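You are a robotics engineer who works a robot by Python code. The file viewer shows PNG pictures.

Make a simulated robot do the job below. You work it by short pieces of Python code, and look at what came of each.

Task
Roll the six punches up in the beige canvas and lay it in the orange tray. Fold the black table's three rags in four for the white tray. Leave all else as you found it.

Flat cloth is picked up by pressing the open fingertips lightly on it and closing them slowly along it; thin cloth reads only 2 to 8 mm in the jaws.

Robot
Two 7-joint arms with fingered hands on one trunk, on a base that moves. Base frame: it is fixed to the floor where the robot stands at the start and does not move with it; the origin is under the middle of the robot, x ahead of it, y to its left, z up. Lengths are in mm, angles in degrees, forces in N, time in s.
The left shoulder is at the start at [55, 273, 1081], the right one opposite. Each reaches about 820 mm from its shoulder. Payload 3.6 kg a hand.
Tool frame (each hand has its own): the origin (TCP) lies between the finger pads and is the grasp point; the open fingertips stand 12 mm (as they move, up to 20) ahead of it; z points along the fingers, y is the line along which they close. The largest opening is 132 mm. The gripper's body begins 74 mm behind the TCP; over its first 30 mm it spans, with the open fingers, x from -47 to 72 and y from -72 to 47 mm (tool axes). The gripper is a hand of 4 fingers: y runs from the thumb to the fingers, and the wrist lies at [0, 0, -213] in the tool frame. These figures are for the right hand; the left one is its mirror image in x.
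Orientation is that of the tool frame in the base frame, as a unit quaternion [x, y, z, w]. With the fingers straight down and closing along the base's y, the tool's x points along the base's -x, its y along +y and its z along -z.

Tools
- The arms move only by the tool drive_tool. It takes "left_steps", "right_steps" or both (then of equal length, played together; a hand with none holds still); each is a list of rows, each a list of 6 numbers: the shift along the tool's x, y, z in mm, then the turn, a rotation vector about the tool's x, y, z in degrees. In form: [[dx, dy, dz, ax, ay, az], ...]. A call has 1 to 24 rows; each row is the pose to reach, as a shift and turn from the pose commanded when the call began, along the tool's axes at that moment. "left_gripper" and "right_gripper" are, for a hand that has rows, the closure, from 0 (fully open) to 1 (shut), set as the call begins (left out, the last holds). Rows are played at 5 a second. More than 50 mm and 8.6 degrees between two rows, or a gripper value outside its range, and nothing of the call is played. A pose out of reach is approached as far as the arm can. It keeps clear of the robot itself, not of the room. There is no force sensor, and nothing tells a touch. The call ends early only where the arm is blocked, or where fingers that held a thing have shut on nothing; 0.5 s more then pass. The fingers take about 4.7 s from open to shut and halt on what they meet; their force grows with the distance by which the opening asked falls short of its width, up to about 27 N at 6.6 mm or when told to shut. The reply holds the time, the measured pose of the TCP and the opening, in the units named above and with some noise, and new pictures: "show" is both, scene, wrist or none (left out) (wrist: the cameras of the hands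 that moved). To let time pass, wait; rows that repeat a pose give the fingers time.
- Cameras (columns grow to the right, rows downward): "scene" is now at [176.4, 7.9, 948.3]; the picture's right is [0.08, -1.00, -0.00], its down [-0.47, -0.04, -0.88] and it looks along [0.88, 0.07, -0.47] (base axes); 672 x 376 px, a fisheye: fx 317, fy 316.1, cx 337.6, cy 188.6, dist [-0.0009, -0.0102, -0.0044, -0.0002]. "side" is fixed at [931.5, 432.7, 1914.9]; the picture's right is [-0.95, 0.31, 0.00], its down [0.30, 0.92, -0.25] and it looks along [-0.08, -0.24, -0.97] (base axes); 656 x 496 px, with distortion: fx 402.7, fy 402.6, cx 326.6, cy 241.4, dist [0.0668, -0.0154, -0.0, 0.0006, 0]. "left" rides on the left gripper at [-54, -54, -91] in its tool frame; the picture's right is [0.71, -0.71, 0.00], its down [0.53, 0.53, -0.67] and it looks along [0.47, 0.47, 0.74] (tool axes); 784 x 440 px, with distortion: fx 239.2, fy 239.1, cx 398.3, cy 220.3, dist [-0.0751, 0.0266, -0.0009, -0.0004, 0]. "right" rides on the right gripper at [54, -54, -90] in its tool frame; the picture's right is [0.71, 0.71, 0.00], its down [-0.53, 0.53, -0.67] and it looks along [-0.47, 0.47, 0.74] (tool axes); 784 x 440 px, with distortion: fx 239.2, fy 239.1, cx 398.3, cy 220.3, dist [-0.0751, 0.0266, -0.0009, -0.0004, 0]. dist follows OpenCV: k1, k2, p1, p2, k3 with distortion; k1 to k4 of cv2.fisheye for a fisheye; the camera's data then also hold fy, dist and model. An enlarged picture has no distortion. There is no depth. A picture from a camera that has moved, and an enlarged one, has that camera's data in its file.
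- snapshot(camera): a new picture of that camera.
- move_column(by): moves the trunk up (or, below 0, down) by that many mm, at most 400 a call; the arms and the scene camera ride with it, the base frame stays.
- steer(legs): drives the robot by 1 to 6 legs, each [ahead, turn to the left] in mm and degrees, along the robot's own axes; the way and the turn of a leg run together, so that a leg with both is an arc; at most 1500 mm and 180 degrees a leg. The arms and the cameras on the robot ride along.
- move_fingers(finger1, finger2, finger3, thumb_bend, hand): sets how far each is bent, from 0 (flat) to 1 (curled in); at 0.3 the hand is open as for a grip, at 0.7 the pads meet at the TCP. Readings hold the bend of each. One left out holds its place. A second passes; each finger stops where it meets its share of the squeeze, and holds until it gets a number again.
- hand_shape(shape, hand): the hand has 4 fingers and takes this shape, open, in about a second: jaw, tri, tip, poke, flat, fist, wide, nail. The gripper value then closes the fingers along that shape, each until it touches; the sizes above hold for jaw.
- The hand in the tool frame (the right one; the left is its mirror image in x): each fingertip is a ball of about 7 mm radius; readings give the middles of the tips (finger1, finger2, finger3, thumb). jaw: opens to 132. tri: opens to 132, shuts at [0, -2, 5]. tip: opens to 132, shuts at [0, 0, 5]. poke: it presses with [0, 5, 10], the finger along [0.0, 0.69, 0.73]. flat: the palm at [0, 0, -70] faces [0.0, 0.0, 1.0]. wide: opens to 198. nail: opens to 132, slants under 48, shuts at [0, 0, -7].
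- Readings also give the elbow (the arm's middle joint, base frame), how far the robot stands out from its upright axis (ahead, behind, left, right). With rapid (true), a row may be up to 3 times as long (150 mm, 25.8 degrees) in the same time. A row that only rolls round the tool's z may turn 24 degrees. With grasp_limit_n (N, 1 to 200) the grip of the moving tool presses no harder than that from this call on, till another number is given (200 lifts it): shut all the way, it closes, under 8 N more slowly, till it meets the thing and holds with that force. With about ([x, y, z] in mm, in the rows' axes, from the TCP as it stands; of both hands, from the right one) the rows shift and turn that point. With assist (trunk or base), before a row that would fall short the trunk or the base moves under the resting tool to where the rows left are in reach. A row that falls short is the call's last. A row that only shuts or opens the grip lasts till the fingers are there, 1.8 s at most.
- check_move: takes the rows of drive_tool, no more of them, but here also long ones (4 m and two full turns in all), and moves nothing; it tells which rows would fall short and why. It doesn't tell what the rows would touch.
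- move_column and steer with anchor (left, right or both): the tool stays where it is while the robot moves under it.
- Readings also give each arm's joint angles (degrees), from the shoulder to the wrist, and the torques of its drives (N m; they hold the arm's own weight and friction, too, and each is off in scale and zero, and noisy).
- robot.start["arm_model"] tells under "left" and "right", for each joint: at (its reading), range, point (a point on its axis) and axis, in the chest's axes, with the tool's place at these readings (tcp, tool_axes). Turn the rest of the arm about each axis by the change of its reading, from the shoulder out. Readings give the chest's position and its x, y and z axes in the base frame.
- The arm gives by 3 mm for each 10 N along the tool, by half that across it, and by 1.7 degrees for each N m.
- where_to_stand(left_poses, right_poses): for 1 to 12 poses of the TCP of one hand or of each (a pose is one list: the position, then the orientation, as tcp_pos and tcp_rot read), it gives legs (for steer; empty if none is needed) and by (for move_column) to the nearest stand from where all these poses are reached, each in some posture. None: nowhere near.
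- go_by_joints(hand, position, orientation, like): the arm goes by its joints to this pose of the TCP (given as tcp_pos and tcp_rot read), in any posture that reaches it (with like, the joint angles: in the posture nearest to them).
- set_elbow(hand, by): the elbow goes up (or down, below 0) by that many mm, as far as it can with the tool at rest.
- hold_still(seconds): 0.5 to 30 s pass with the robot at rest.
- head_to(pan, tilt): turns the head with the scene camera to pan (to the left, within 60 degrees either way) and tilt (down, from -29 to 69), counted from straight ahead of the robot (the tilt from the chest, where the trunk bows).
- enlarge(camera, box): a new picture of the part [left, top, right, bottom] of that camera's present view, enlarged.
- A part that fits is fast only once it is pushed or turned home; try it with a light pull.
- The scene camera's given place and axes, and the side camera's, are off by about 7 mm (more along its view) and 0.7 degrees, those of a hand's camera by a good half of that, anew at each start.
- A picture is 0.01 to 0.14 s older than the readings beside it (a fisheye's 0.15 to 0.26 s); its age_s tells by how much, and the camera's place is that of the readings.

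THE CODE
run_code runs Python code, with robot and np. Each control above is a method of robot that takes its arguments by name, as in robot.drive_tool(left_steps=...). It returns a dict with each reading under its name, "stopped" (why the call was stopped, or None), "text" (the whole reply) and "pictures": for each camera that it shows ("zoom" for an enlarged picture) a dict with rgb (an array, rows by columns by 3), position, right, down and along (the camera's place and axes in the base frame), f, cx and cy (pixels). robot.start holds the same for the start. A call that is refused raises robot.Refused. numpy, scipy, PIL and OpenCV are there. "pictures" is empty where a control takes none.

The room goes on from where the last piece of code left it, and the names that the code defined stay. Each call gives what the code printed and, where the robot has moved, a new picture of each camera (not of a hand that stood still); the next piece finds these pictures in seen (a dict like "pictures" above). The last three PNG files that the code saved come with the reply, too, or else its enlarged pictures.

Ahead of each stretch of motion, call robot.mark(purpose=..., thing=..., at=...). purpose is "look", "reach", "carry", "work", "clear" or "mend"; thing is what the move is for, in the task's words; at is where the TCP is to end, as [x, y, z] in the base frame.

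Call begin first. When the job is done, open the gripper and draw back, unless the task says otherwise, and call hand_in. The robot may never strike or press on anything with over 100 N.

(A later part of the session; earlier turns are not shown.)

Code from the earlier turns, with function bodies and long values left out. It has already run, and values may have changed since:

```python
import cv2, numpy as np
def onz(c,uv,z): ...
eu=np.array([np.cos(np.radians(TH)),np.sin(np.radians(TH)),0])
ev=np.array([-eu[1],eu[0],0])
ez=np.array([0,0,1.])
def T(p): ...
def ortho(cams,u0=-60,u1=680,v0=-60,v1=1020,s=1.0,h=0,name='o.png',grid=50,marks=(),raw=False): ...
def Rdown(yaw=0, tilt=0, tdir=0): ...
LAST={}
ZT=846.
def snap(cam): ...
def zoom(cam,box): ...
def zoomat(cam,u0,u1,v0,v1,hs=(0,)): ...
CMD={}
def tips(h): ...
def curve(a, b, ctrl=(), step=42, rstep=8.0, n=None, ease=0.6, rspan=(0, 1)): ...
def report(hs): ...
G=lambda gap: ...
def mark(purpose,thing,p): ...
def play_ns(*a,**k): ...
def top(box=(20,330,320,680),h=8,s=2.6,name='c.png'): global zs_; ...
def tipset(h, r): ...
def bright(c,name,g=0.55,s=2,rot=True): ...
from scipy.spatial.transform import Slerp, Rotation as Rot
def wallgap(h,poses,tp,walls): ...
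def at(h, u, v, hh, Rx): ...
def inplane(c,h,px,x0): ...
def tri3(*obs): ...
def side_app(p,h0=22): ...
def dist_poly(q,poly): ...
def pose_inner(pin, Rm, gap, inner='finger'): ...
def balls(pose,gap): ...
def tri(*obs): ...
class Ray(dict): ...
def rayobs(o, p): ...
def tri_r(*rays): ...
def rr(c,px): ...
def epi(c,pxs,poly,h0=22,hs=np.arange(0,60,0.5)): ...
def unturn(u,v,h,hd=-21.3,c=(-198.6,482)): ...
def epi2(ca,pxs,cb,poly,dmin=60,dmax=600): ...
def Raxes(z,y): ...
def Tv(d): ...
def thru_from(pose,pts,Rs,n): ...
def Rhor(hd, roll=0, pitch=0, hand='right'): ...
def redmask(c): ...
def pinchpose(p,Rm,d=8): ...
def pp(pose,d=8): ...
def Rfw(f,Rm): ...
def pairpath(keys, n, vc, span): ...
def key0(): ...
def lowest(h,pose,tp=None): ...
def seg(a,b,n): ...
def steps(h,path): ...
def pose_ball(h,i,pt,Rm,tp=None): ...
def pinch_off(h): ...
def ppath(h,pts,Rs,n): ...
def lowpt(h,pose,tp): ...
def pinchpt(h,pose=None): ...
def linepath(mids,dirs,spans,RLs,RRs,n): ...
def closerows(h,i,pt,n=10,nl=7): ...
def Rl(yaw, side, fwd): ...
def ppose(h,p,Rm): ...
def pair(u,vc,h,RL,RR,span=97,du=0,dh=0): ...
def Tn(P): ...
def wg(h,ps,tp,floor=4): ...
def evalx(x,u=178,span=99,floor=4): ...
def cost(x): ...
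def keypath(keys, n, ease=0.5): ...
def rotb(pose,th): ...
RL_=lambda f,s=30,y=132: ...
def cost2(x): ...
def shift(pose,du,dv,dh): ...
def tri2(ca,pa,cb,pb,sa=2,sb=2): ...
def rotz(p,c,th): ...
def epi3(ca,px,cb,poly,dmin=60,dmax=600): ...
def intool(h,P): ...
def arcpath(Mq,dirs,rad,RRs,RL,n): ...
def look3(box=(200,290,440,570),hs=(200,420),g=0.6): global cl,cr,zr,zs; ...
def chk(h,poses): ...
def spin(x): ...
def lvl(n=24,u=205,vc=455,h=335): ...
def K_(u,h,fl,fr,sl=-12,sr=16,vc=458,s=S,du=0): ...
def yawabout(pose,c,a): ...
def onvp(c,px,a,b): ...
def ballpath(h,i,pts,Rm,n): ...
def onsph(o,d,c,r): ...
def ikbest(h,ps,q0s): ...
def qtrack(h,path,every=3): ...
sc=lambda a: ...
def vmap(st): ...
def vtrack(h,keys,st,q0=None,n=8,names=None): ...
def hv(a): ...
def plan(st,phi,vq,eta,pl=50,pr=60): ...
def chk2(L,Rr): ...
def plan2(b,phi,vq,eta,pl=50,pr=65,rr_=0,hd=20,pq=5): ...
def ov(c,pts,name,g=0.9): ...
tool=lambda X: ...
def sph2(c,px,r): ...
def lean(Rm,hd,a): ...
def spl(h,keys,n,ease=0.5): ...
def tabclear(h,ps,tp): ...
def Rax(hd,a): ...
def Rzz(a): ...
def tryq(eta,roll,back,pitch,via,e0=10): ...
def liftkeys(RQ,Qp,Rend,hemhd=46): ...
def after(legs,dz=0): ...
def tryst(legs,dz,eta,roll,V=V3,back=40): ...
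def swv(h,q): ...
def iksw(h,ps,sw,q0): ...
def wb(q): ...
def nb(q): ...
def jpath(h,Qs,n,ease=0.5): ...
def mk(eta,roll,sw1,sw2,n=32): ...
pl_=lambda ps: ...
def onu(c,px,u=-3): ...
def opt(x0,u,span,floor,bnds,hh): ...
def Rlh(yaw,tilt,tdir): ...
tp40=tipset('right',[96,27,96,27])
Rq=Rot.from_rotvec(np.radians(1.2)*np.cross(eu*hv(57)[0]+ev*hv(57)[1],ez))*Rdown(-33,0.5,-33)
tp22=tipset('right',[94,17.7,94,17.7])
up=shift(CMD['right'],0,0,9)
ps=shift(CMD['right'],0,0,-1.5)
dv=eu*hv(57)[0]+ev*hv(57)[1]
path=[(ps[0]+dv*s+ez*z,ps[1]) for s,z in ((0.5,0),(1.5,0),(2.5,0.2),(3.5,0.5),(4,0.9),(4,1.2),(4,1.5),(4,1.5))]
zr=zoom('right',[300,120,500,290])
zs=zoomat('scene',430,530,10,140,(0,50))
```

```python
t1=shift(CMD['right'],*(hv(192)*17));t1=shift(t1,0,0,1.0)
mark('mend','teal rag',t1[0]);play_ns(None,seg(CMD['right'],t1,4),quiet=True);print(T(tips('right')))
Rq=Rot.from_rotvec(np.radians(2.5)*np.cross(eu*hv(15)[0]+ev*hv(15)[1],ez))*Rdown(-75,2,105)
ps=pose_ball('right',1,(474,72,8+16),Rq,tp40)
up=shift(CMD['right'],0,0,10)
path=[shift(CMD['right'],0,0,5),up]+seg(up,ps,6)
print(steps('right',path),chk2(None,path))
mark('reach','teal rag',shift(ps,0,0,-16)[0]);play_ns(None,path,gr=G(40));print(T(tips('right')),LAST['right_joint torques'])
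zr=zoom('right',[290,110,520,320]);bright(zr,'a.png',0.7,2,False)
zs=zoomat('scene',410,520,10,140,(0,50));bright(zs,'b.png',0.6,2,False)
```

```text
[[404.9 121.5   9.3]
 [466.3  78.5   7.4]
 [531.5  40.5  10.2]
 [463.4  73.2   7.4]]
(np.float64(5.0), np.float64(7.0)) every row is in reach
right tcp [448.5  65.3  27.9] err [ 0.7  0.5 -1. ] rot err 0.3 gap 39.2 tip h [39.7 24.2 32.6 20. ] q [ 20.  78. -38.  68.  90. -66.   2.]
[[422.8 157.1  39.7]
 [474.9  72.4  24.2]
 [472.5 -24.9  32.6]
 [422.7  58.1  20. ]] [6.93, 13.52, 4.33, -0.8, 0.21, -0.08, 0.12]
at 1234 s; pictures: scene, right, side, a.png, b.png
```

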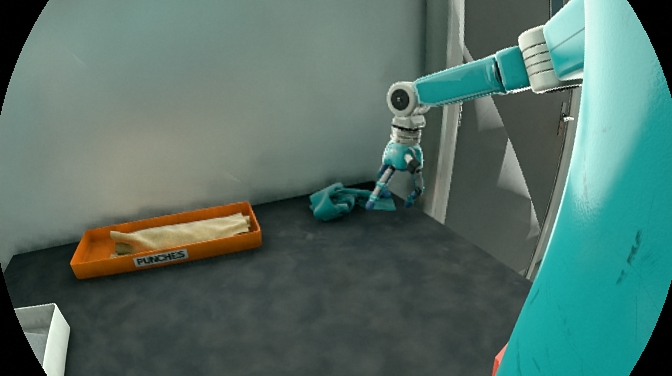

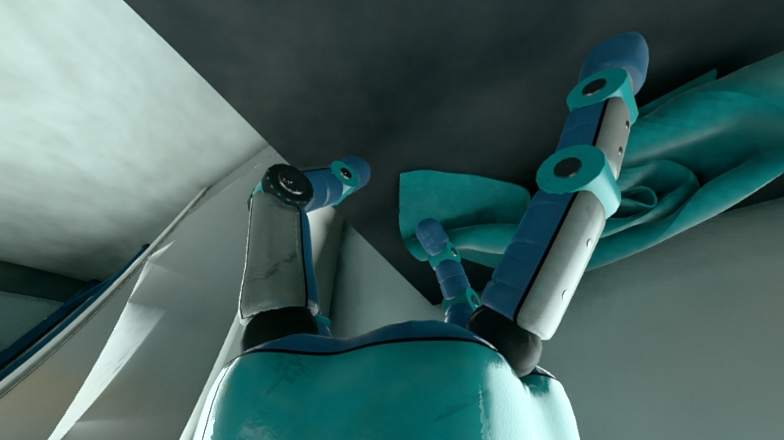

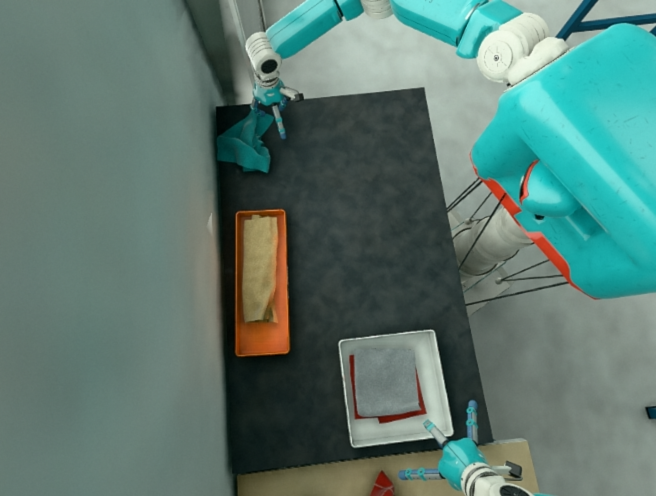

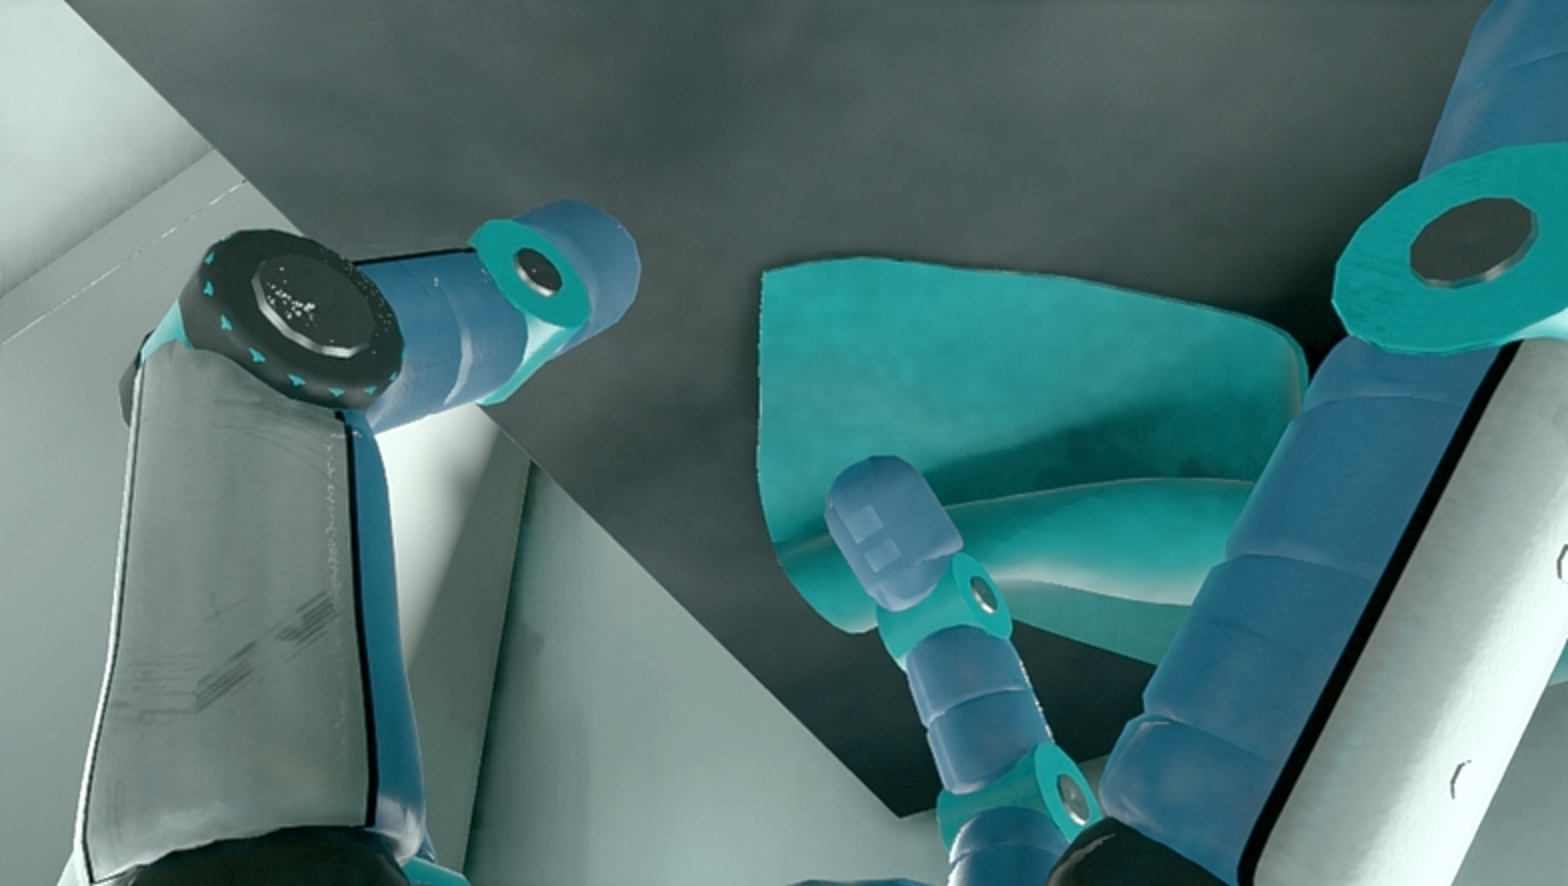

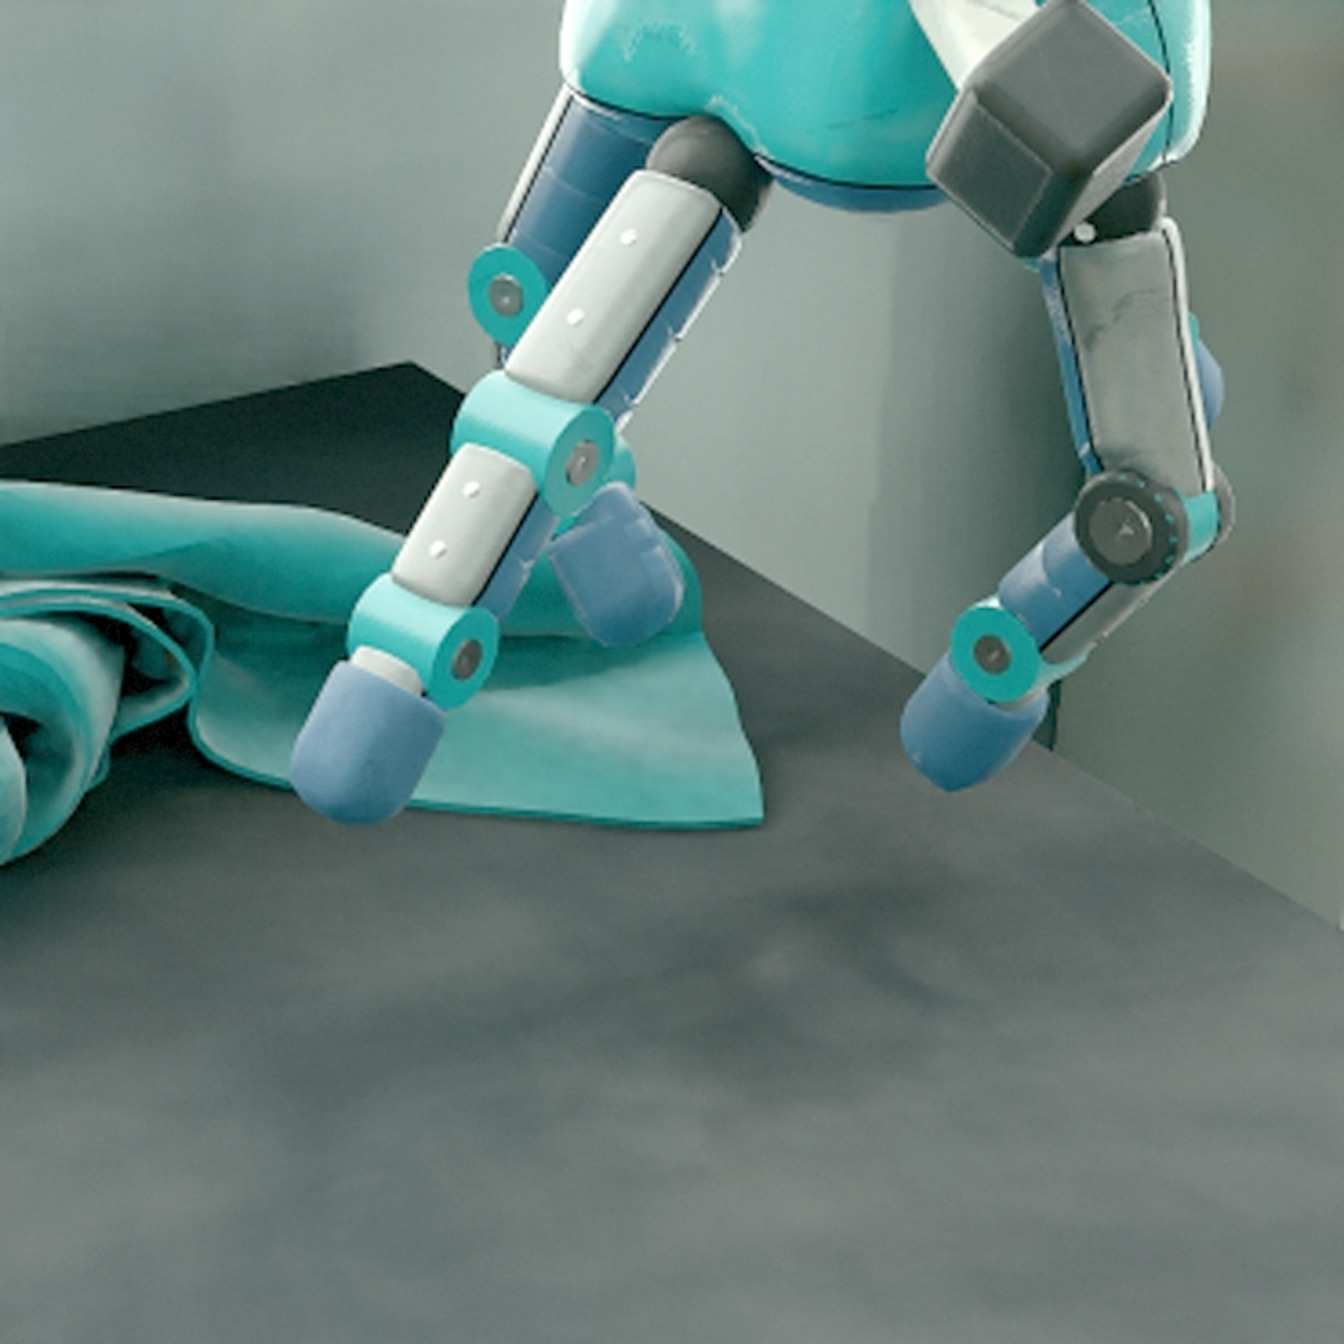

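```python
for nm,px,h in [('corner',(763,272),-1),('near1',(860,258),-1),('near2',(1080,280),-1),('near3',(1270,325),2),('right1',(758,400),1),('right2',(762,500),3),('fold0',(778,545),10),('fold',(950,505),10),('fold2',(1150,478),12)]:
    print(nm,T(onz(zr,(px[0]/2,px[1]/2),ZT+h)))
zd=zoomat('side',420,530,30,140,(0,));ortho(zd,420,530,30,140,8,2,'a.png')
```

```text
corner [445.   70.2  -1. ]
near1 [450.4  83.1  -1. ]
near2 [471.1 109.4  -1. ]
near3 [492.2 132.    2. ]
right1 [463.6  58.6   1. ]
right2 [481.4  49.1   3. ]
fold0 [485.8  49.2  10. ]
fold [493.   77.3  10. ]
fold2 [502.9 107.1  12. ]
at 1234 s; pictures: a.png
```

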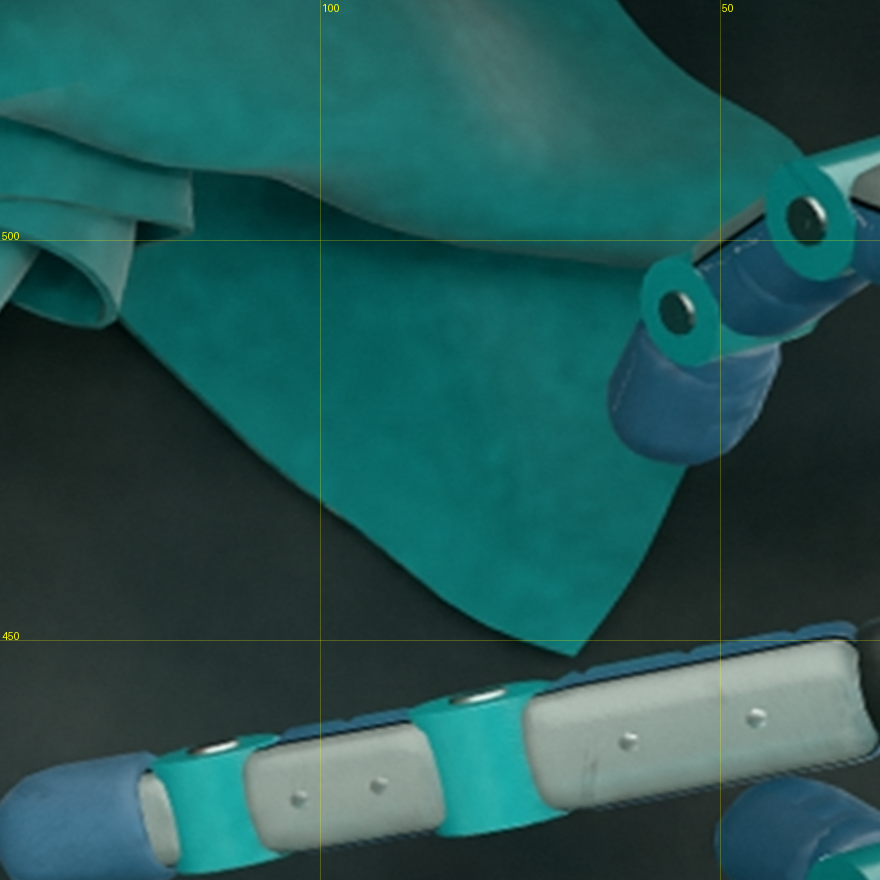

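```python
dv=eu*hv(14)[0]+ev*hv(14)[1];ax=np.cross(dv,ez)
Rt=lambda a:Rot.from_rotvec(np.radians(a)*ax)*Rdown(-76,1.5,104)
tp=np.array(LAST['right_fingertips']);dh=lambda a:(Rt(a).apply(tp[1]-tp[3]))@ez
a0=min(np.arange(-2,5,0.1),key=lambda a:abs(dh(a)-2.6));print(a0)
ps=pose_ball('right',3,(430,65.5,5.0),Rt(a0));print([T(ps[0]+ps[1].apply(t)).round(1).tolist() for t in tp])
play_ns(None,curve(CMD['right'],ps,ctrl=[ps[0]+12*ez],n=5));print(T(tips('right')),LAST['right_fingertips'],LAST['right_joint torques'])
c0=ps[0]+ps[1].apply([0,0,5]);path=[]
for s,da in zip((1.5,4,6.5,9,11.5,14,16,17,17,17,17),(0,0,0.3,0.8,1.5,2.3,3.2,4,4,4,4)):
    Rm=Rt(a0+da);path.append((c0+dv*s+ez*(0.8*(s/17)**2)-Rm.apply([0,0,5]),Rm))
play_ns(None,path,gr=1);print(T(tips('right')),LAST['right_fingertips'],LAST['right_joint torques'])
zr=zoom('right',[300,120,500,290]);bright(zr,'a.png',0.7,2,False)
zs=zoomat('scene',420,520,10,140,(0,50));bright(zs,'b.png',0.6,2,False)
```

```text
1.1000000000000028
[[432.5, 164.7, 23.2], [482.6, 78.8, 7.6], [478.5, -18.3, 17.6], [430.0, 65.5, 5.0]]
right tcp [456.6  72.9  12.7] err [0.5 0.7 0.6] rot err 0.4 gap 39.6 tip h [24.1  8.4 17.9  5.4] q [ 24.  74. -40.  62.  87. -67.   1.]
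[[432.6 165.3  24.1]
 [483.1  79.6   8.4]
 [479.3 -17.6  17.9]
 [430.5  66.1   5.4]] [[95.7, -0.3, -8.6], [-0.2, 27.2, 5.0], [-93.1, -0.1, -7.9], [-0.4, -27.1, 6.6]] [8.19, 11.32, 3.4, -0.56, 0.23, -0.01, 0.13]
right tcp [472.5  77.2  14.7] err [0.3 0.9 1.8] rot err 0.4 gap 0.0 tip h [20.2  5.9 11.4  9. ] q [ 24.  74. -39.  62.  87. -64.   1.]
[[450.9 162.   20.2]
 [475.8  78.5   5.9]
 [492.6  -3.2  11.4]
 [469.3  76.2   9. ]] [[87.6, -0.3, -2.8], [0.2, 2.7, 9.1], [-82.9, 0.1, 0.7], [-0.4, -3.9, 5.4]] [6.23, 10.57, 2.78, -0.12, 0.21, 0.3, 0.18]
at 1240 s; pictures: scene, right, side, a.png, b.png
```

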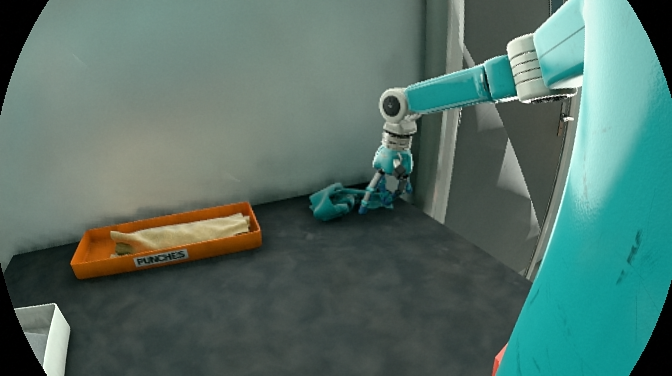

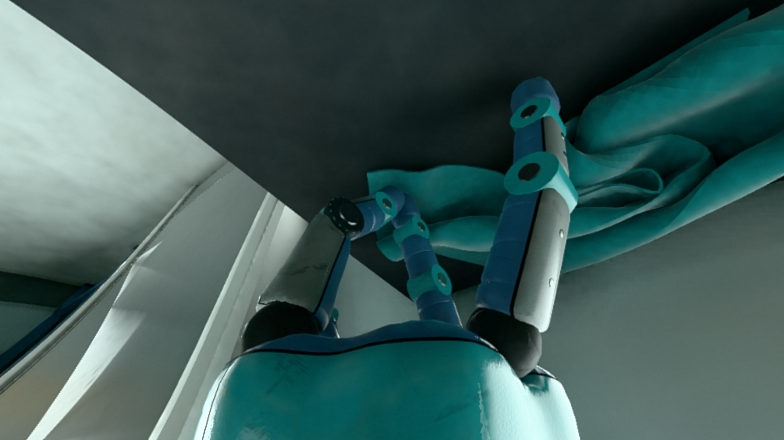

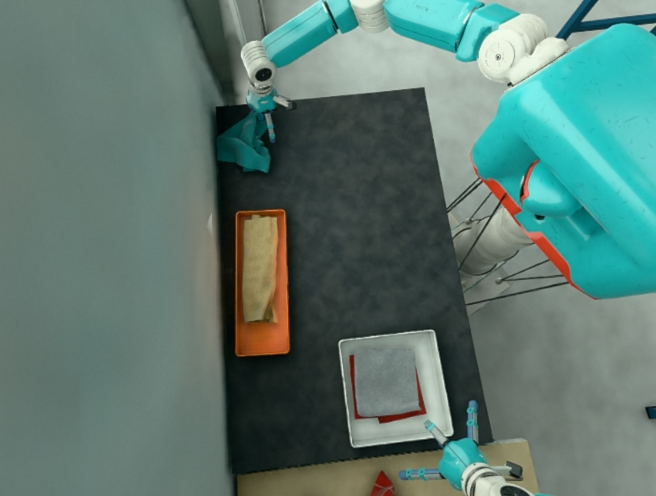

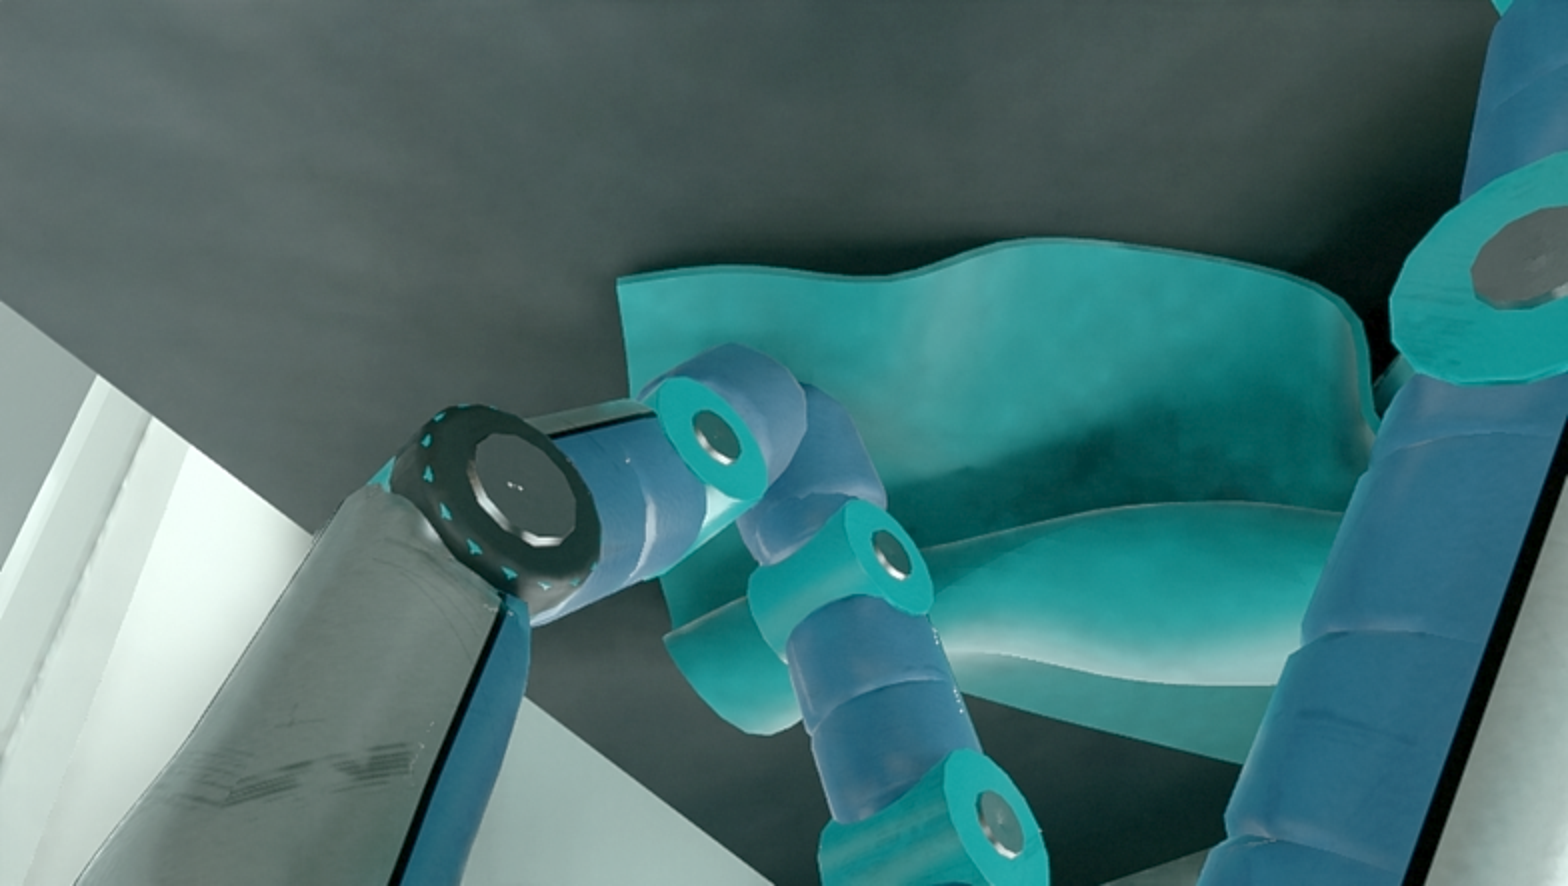

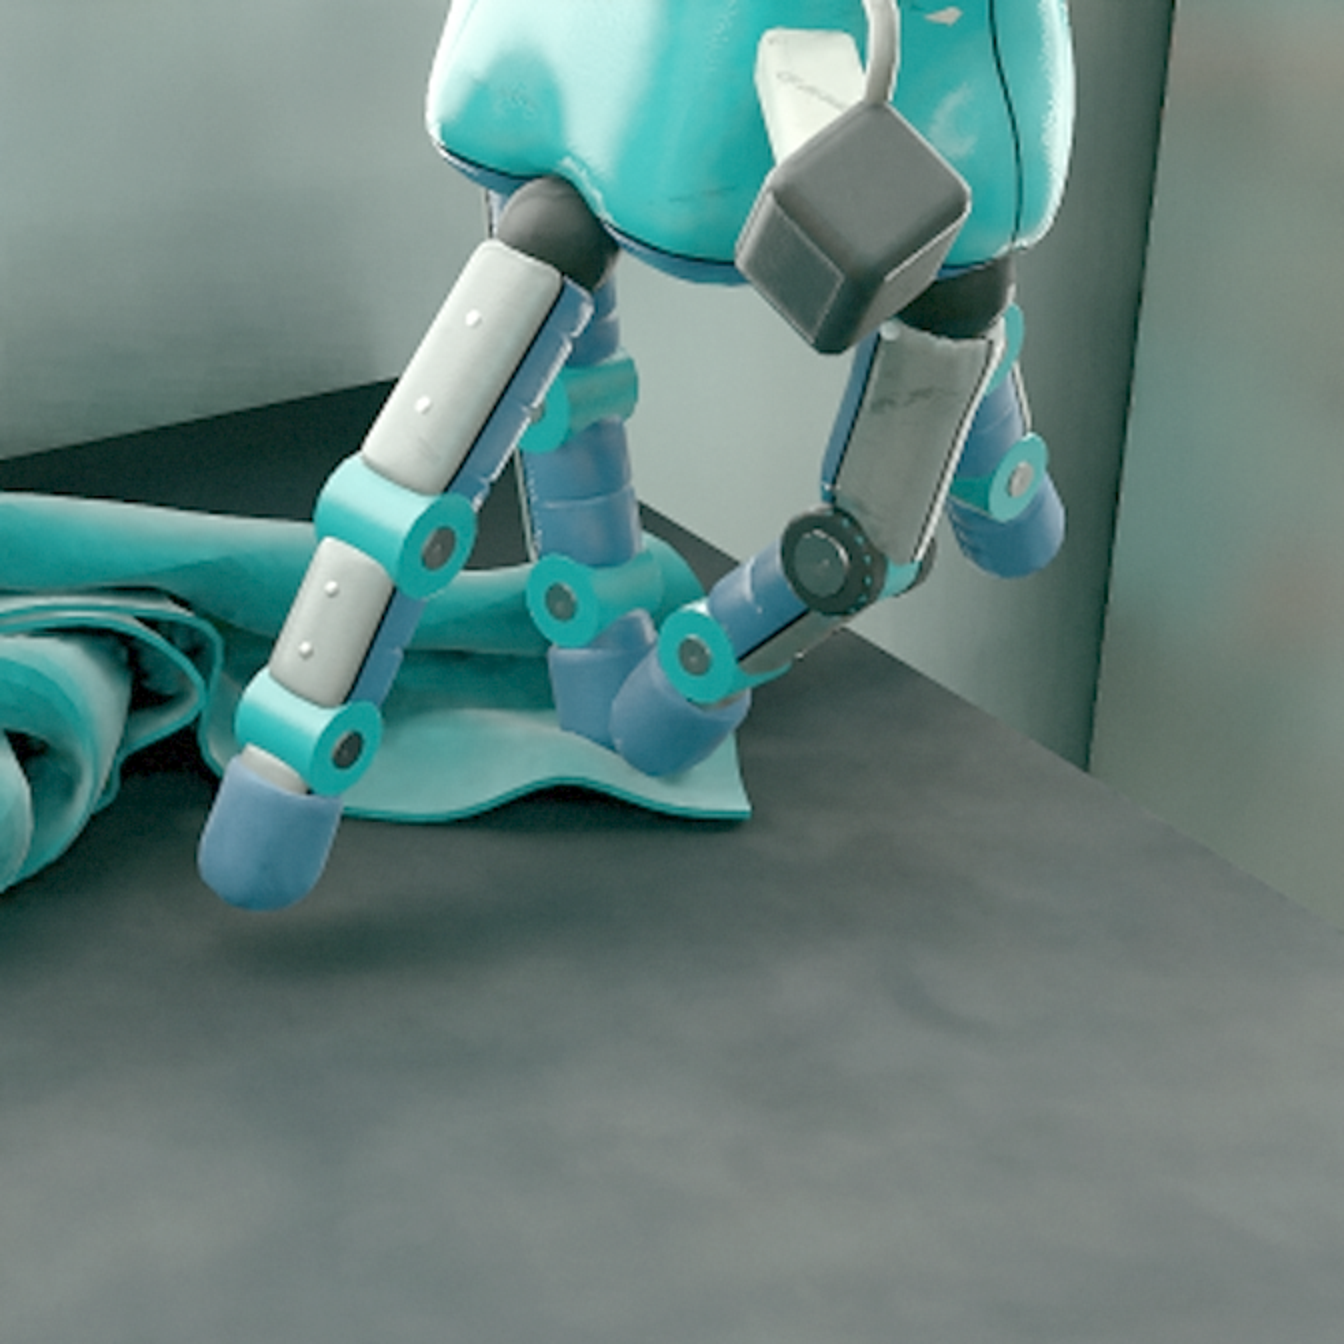

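```python
Rq=Rot.from_rotvec(np.radians(4)*ax)*Rdown(-78,3,102);tp46=tipset('right',[96,30,96,30])
ps=pose_ball('right',3,(474,70,9),Rq,tp46);print([T(ps[0]+Rq.apply(t)).round(0).tolist() for t in tp46])
hov=shift(ps,0,0,28)
path=[shift(CMD['right'],0,0,6),shift(CMD['right'],1,0,16)]+seg(shift(CMD['right'],1,0,16),hov,5)+[hov]
print(chk2(None,path+[ps]))
mark('mend','teal rag',ps[0]);play_ns(None,path,gr=G(46));print(T(tips('right')))
zr=zoom('right',[290,110,540,330]);bright(zr,'a.png',0.7,2,False)
zs=zoomat('scene',440,550,10,150,(0,60));bright(zs,'b.png',0.6,2,False)
```

```text
[[482.0, 169.0, 32.0], [533.0, 82.0, 13.0], [523.0, -19.0, 21.0], [474.0, 70.0, 9.0]]
every row is in reach
right tcp [502.8  77.   43.9] err [-0.1  1.2 -1.3] rot err 0.3 gap 44.8 tip h [55.2 40.6 47.4 36.2] q [ 32.  70. -39.  50.  87. -72.  -4.]
[[482.8 166.7  55.2]
 [532.2  84.2  40.6]
 [522.8 -17.   47.4]
 [473.3  71.3  36.2]]
at 1244 s; pictures: scene, right, side, a.png, b.png
```

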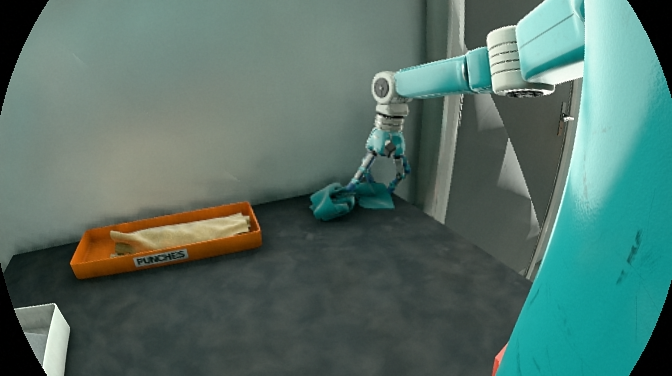

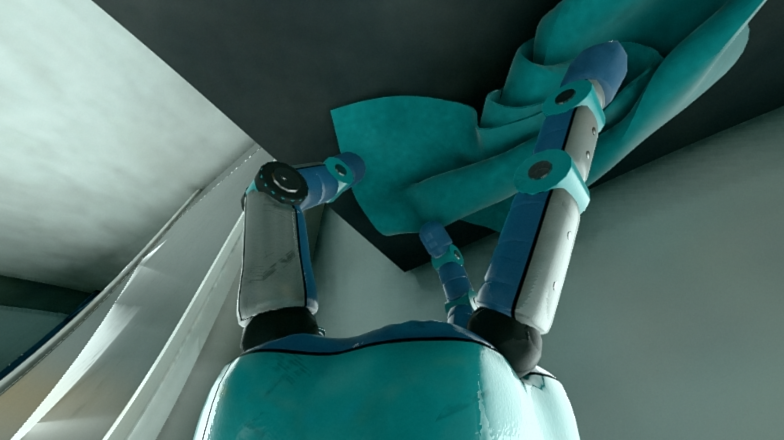

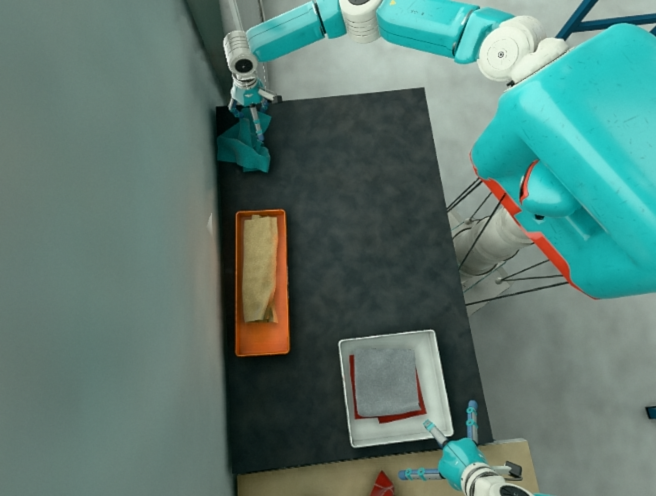

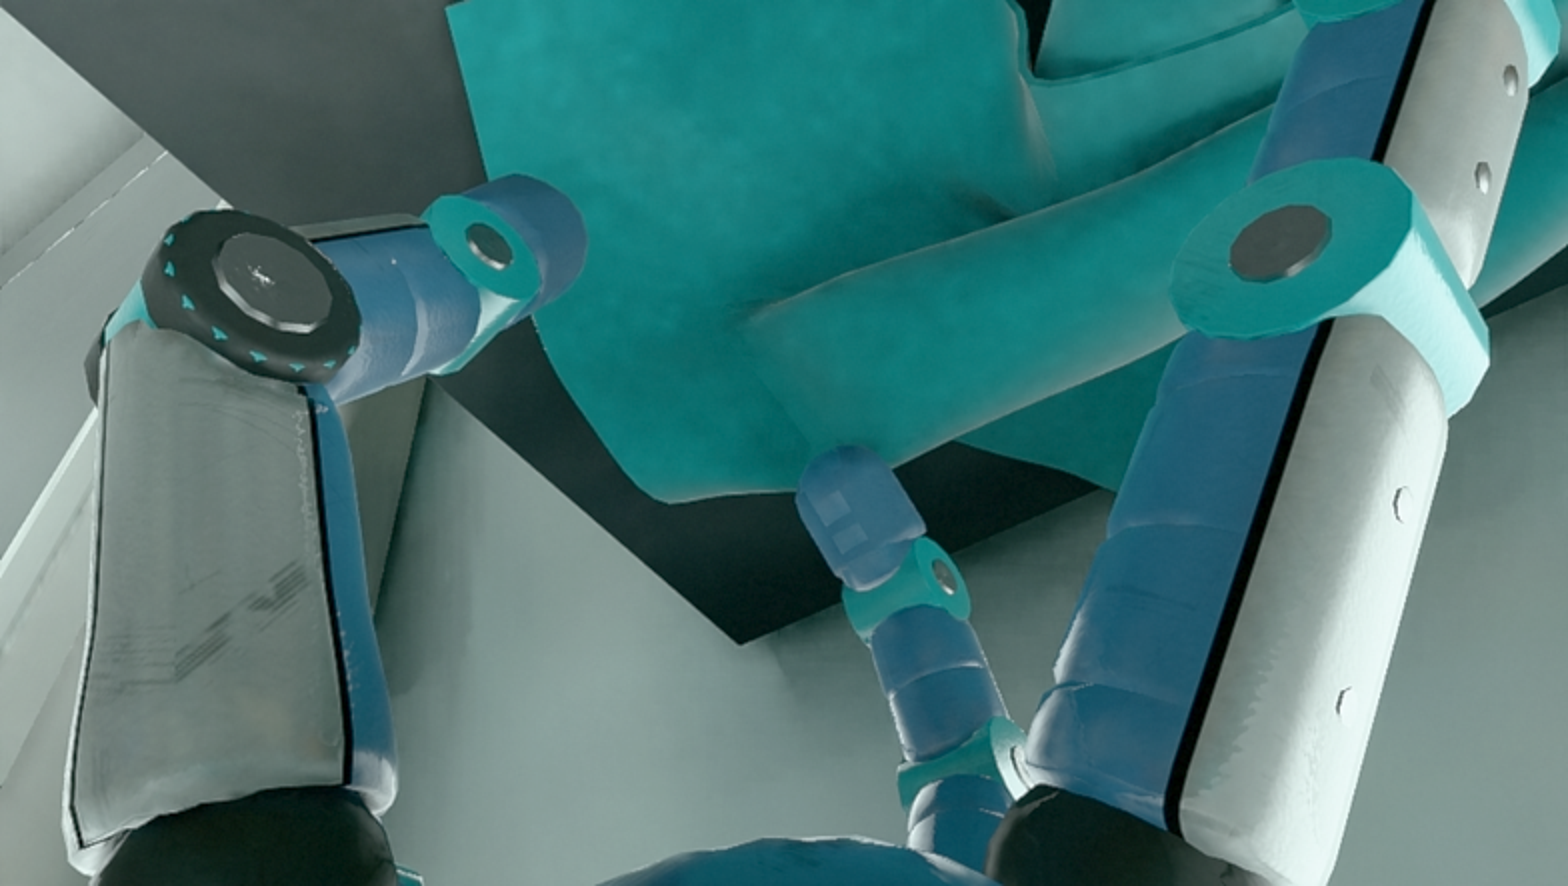

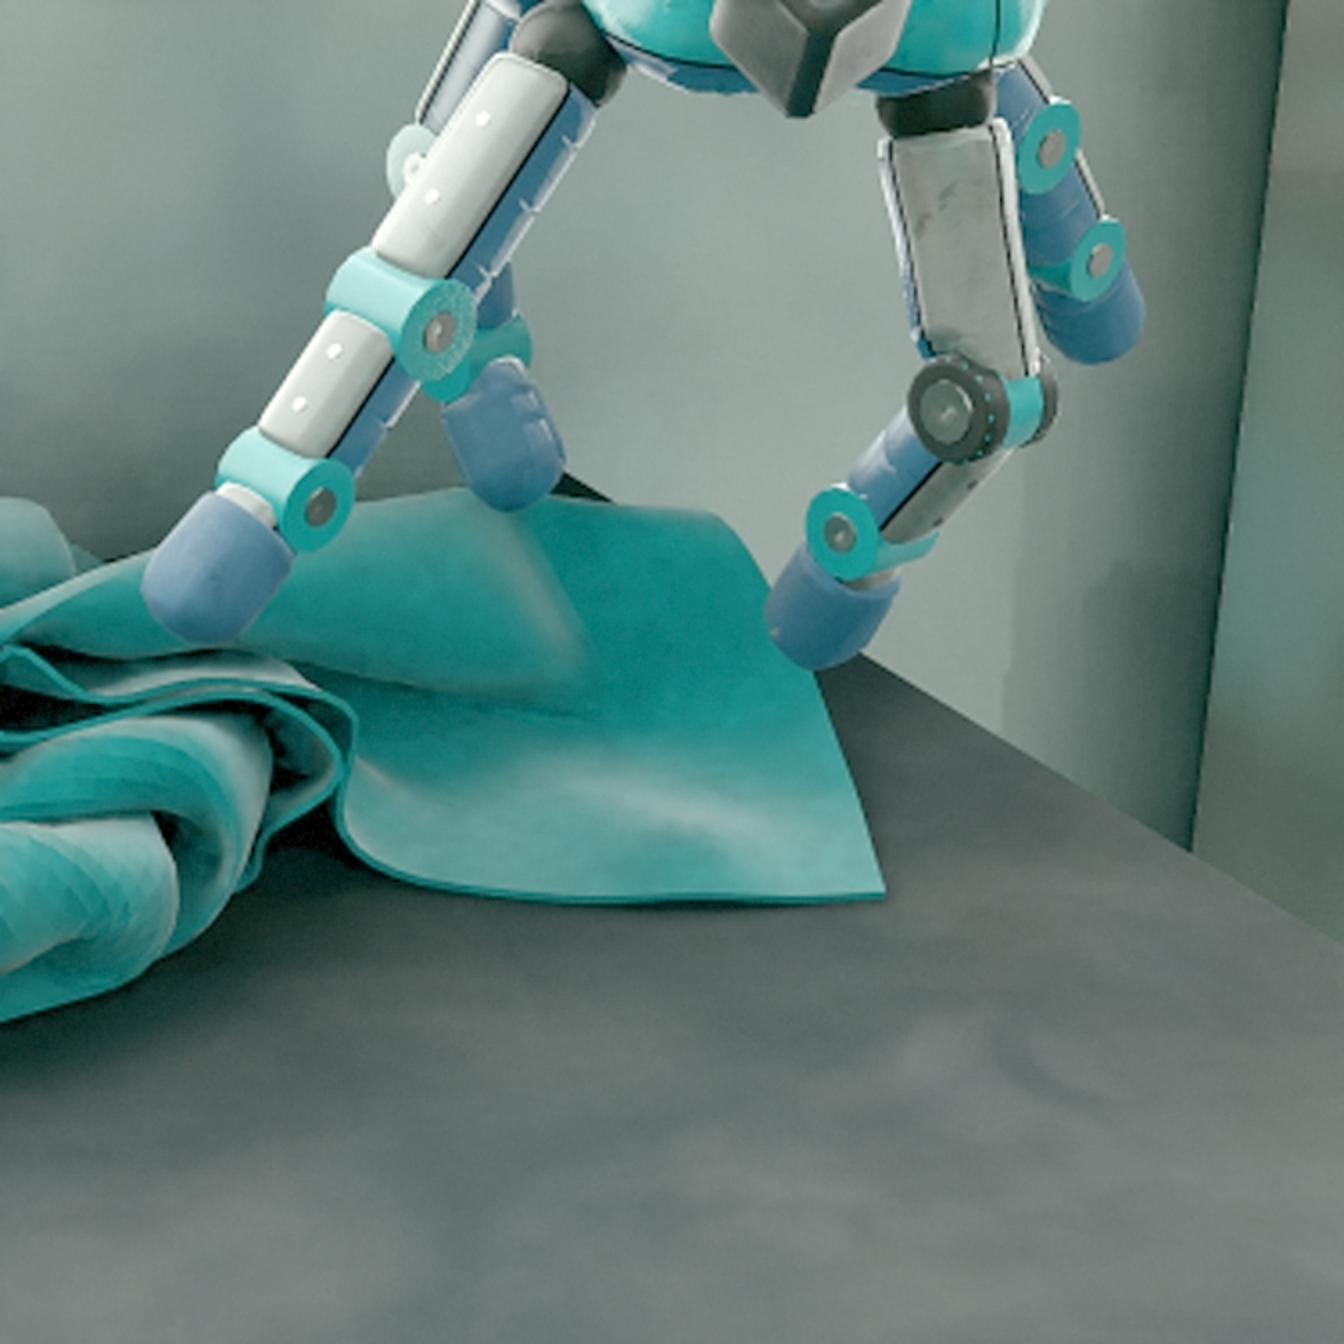

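```python
import linecache
import sys
names=sorted([k for k in linecache.cache if k.startswith('code')],key=lambda s:int(s[4:]) if s[4:].isdigit() else 0)
print(names[-8:])
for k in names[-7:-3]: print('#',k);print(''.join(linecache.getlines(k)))
top((420,640,10,290),20,3.2,'a.png')
c=snap('right');bright(c,'b.png',0.8,2,False)
zs=zoomat('scene',430,620,30,260,(0,60));bright(zs,'c.png',0.8,2,False)
report(['right'])
```

```text
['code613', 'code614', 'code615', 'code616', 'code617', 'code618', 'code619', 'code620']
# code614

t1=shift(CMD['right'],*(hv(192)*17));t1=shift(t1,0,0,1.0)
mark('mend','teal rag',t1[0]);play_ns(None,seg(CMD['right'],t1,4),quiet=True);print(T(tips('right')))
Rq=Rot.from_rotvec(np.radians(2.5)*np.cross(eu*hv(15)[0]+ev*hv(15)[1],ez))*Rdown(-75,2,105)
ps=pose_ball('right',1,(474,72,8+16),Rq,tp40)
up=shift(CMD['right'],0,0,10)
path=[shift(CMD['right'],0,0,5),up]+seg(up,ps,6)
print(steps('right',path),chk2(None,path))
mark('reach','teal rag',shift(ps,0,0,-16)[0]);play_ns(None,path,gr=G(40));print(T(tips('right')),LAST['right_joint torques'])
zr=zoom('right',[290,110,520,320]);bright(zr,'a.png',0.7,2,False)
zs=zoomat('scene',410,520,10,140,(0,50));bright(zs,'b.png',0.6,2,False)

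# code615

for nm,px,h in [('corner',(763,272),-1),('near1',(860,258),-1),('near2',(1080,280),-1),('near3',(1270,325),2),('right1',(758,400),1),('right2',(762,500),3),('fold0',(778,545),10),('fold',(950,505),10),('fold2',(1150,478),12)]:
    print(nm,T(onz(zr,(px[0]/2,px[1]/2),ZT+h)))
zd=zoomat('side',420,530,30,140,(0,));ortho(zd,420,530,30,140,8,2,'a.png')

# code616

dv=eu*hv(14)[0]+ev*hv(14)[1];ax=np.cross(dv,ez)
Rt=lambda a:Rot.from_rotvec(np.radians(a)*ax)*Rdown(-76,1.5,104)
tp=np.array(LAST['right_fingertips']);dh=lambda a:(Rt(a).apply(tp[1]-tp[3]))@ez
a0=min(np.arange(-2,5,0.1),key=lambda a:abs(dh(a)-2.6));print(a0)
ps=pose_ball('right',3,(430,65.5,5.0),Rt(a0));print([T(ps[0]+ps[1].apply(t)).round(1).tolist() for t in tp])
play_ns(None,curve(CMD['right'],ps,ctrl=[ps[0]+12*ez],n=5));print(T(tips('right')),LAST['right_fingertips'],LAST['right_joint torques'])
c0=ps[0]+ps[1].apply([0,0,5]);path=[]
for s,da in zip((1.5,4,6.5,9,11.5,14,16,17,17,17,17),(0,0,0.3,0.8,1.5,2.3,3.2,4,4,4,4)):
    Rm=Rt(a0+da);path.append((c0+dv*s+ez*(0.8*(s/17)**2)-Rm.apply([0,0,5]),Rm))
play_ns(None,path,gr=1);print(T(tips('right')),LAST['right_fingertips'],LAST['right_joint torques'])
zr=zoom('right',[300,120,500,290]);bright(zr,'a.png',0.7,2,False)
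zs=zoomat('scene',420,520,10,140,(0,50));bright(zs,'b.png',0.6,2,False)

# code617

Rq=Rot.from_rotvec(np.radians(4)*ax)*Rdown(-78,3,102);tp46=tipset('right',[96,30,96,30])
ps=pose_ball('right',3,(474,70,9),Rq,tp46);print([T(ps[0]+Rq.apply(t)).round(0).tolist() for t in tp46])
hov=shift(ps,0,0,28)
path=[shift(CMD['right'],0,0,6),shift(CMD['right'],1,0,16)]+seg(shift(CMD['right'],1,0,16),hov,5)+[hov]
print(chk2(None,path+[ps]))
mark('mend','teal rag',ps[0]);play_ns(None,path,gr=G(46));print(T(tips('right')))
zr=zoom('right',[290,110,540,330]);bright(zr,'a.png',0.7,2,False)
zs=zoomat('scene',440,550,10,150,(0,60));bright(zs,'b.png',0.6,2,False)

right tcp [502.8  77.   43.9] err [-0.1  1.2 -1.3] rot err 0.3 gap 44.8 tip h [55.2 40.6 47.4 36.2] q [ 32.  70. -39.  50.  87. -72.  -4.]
at 1244 s; pictures: a.png, b.png, c.png
```

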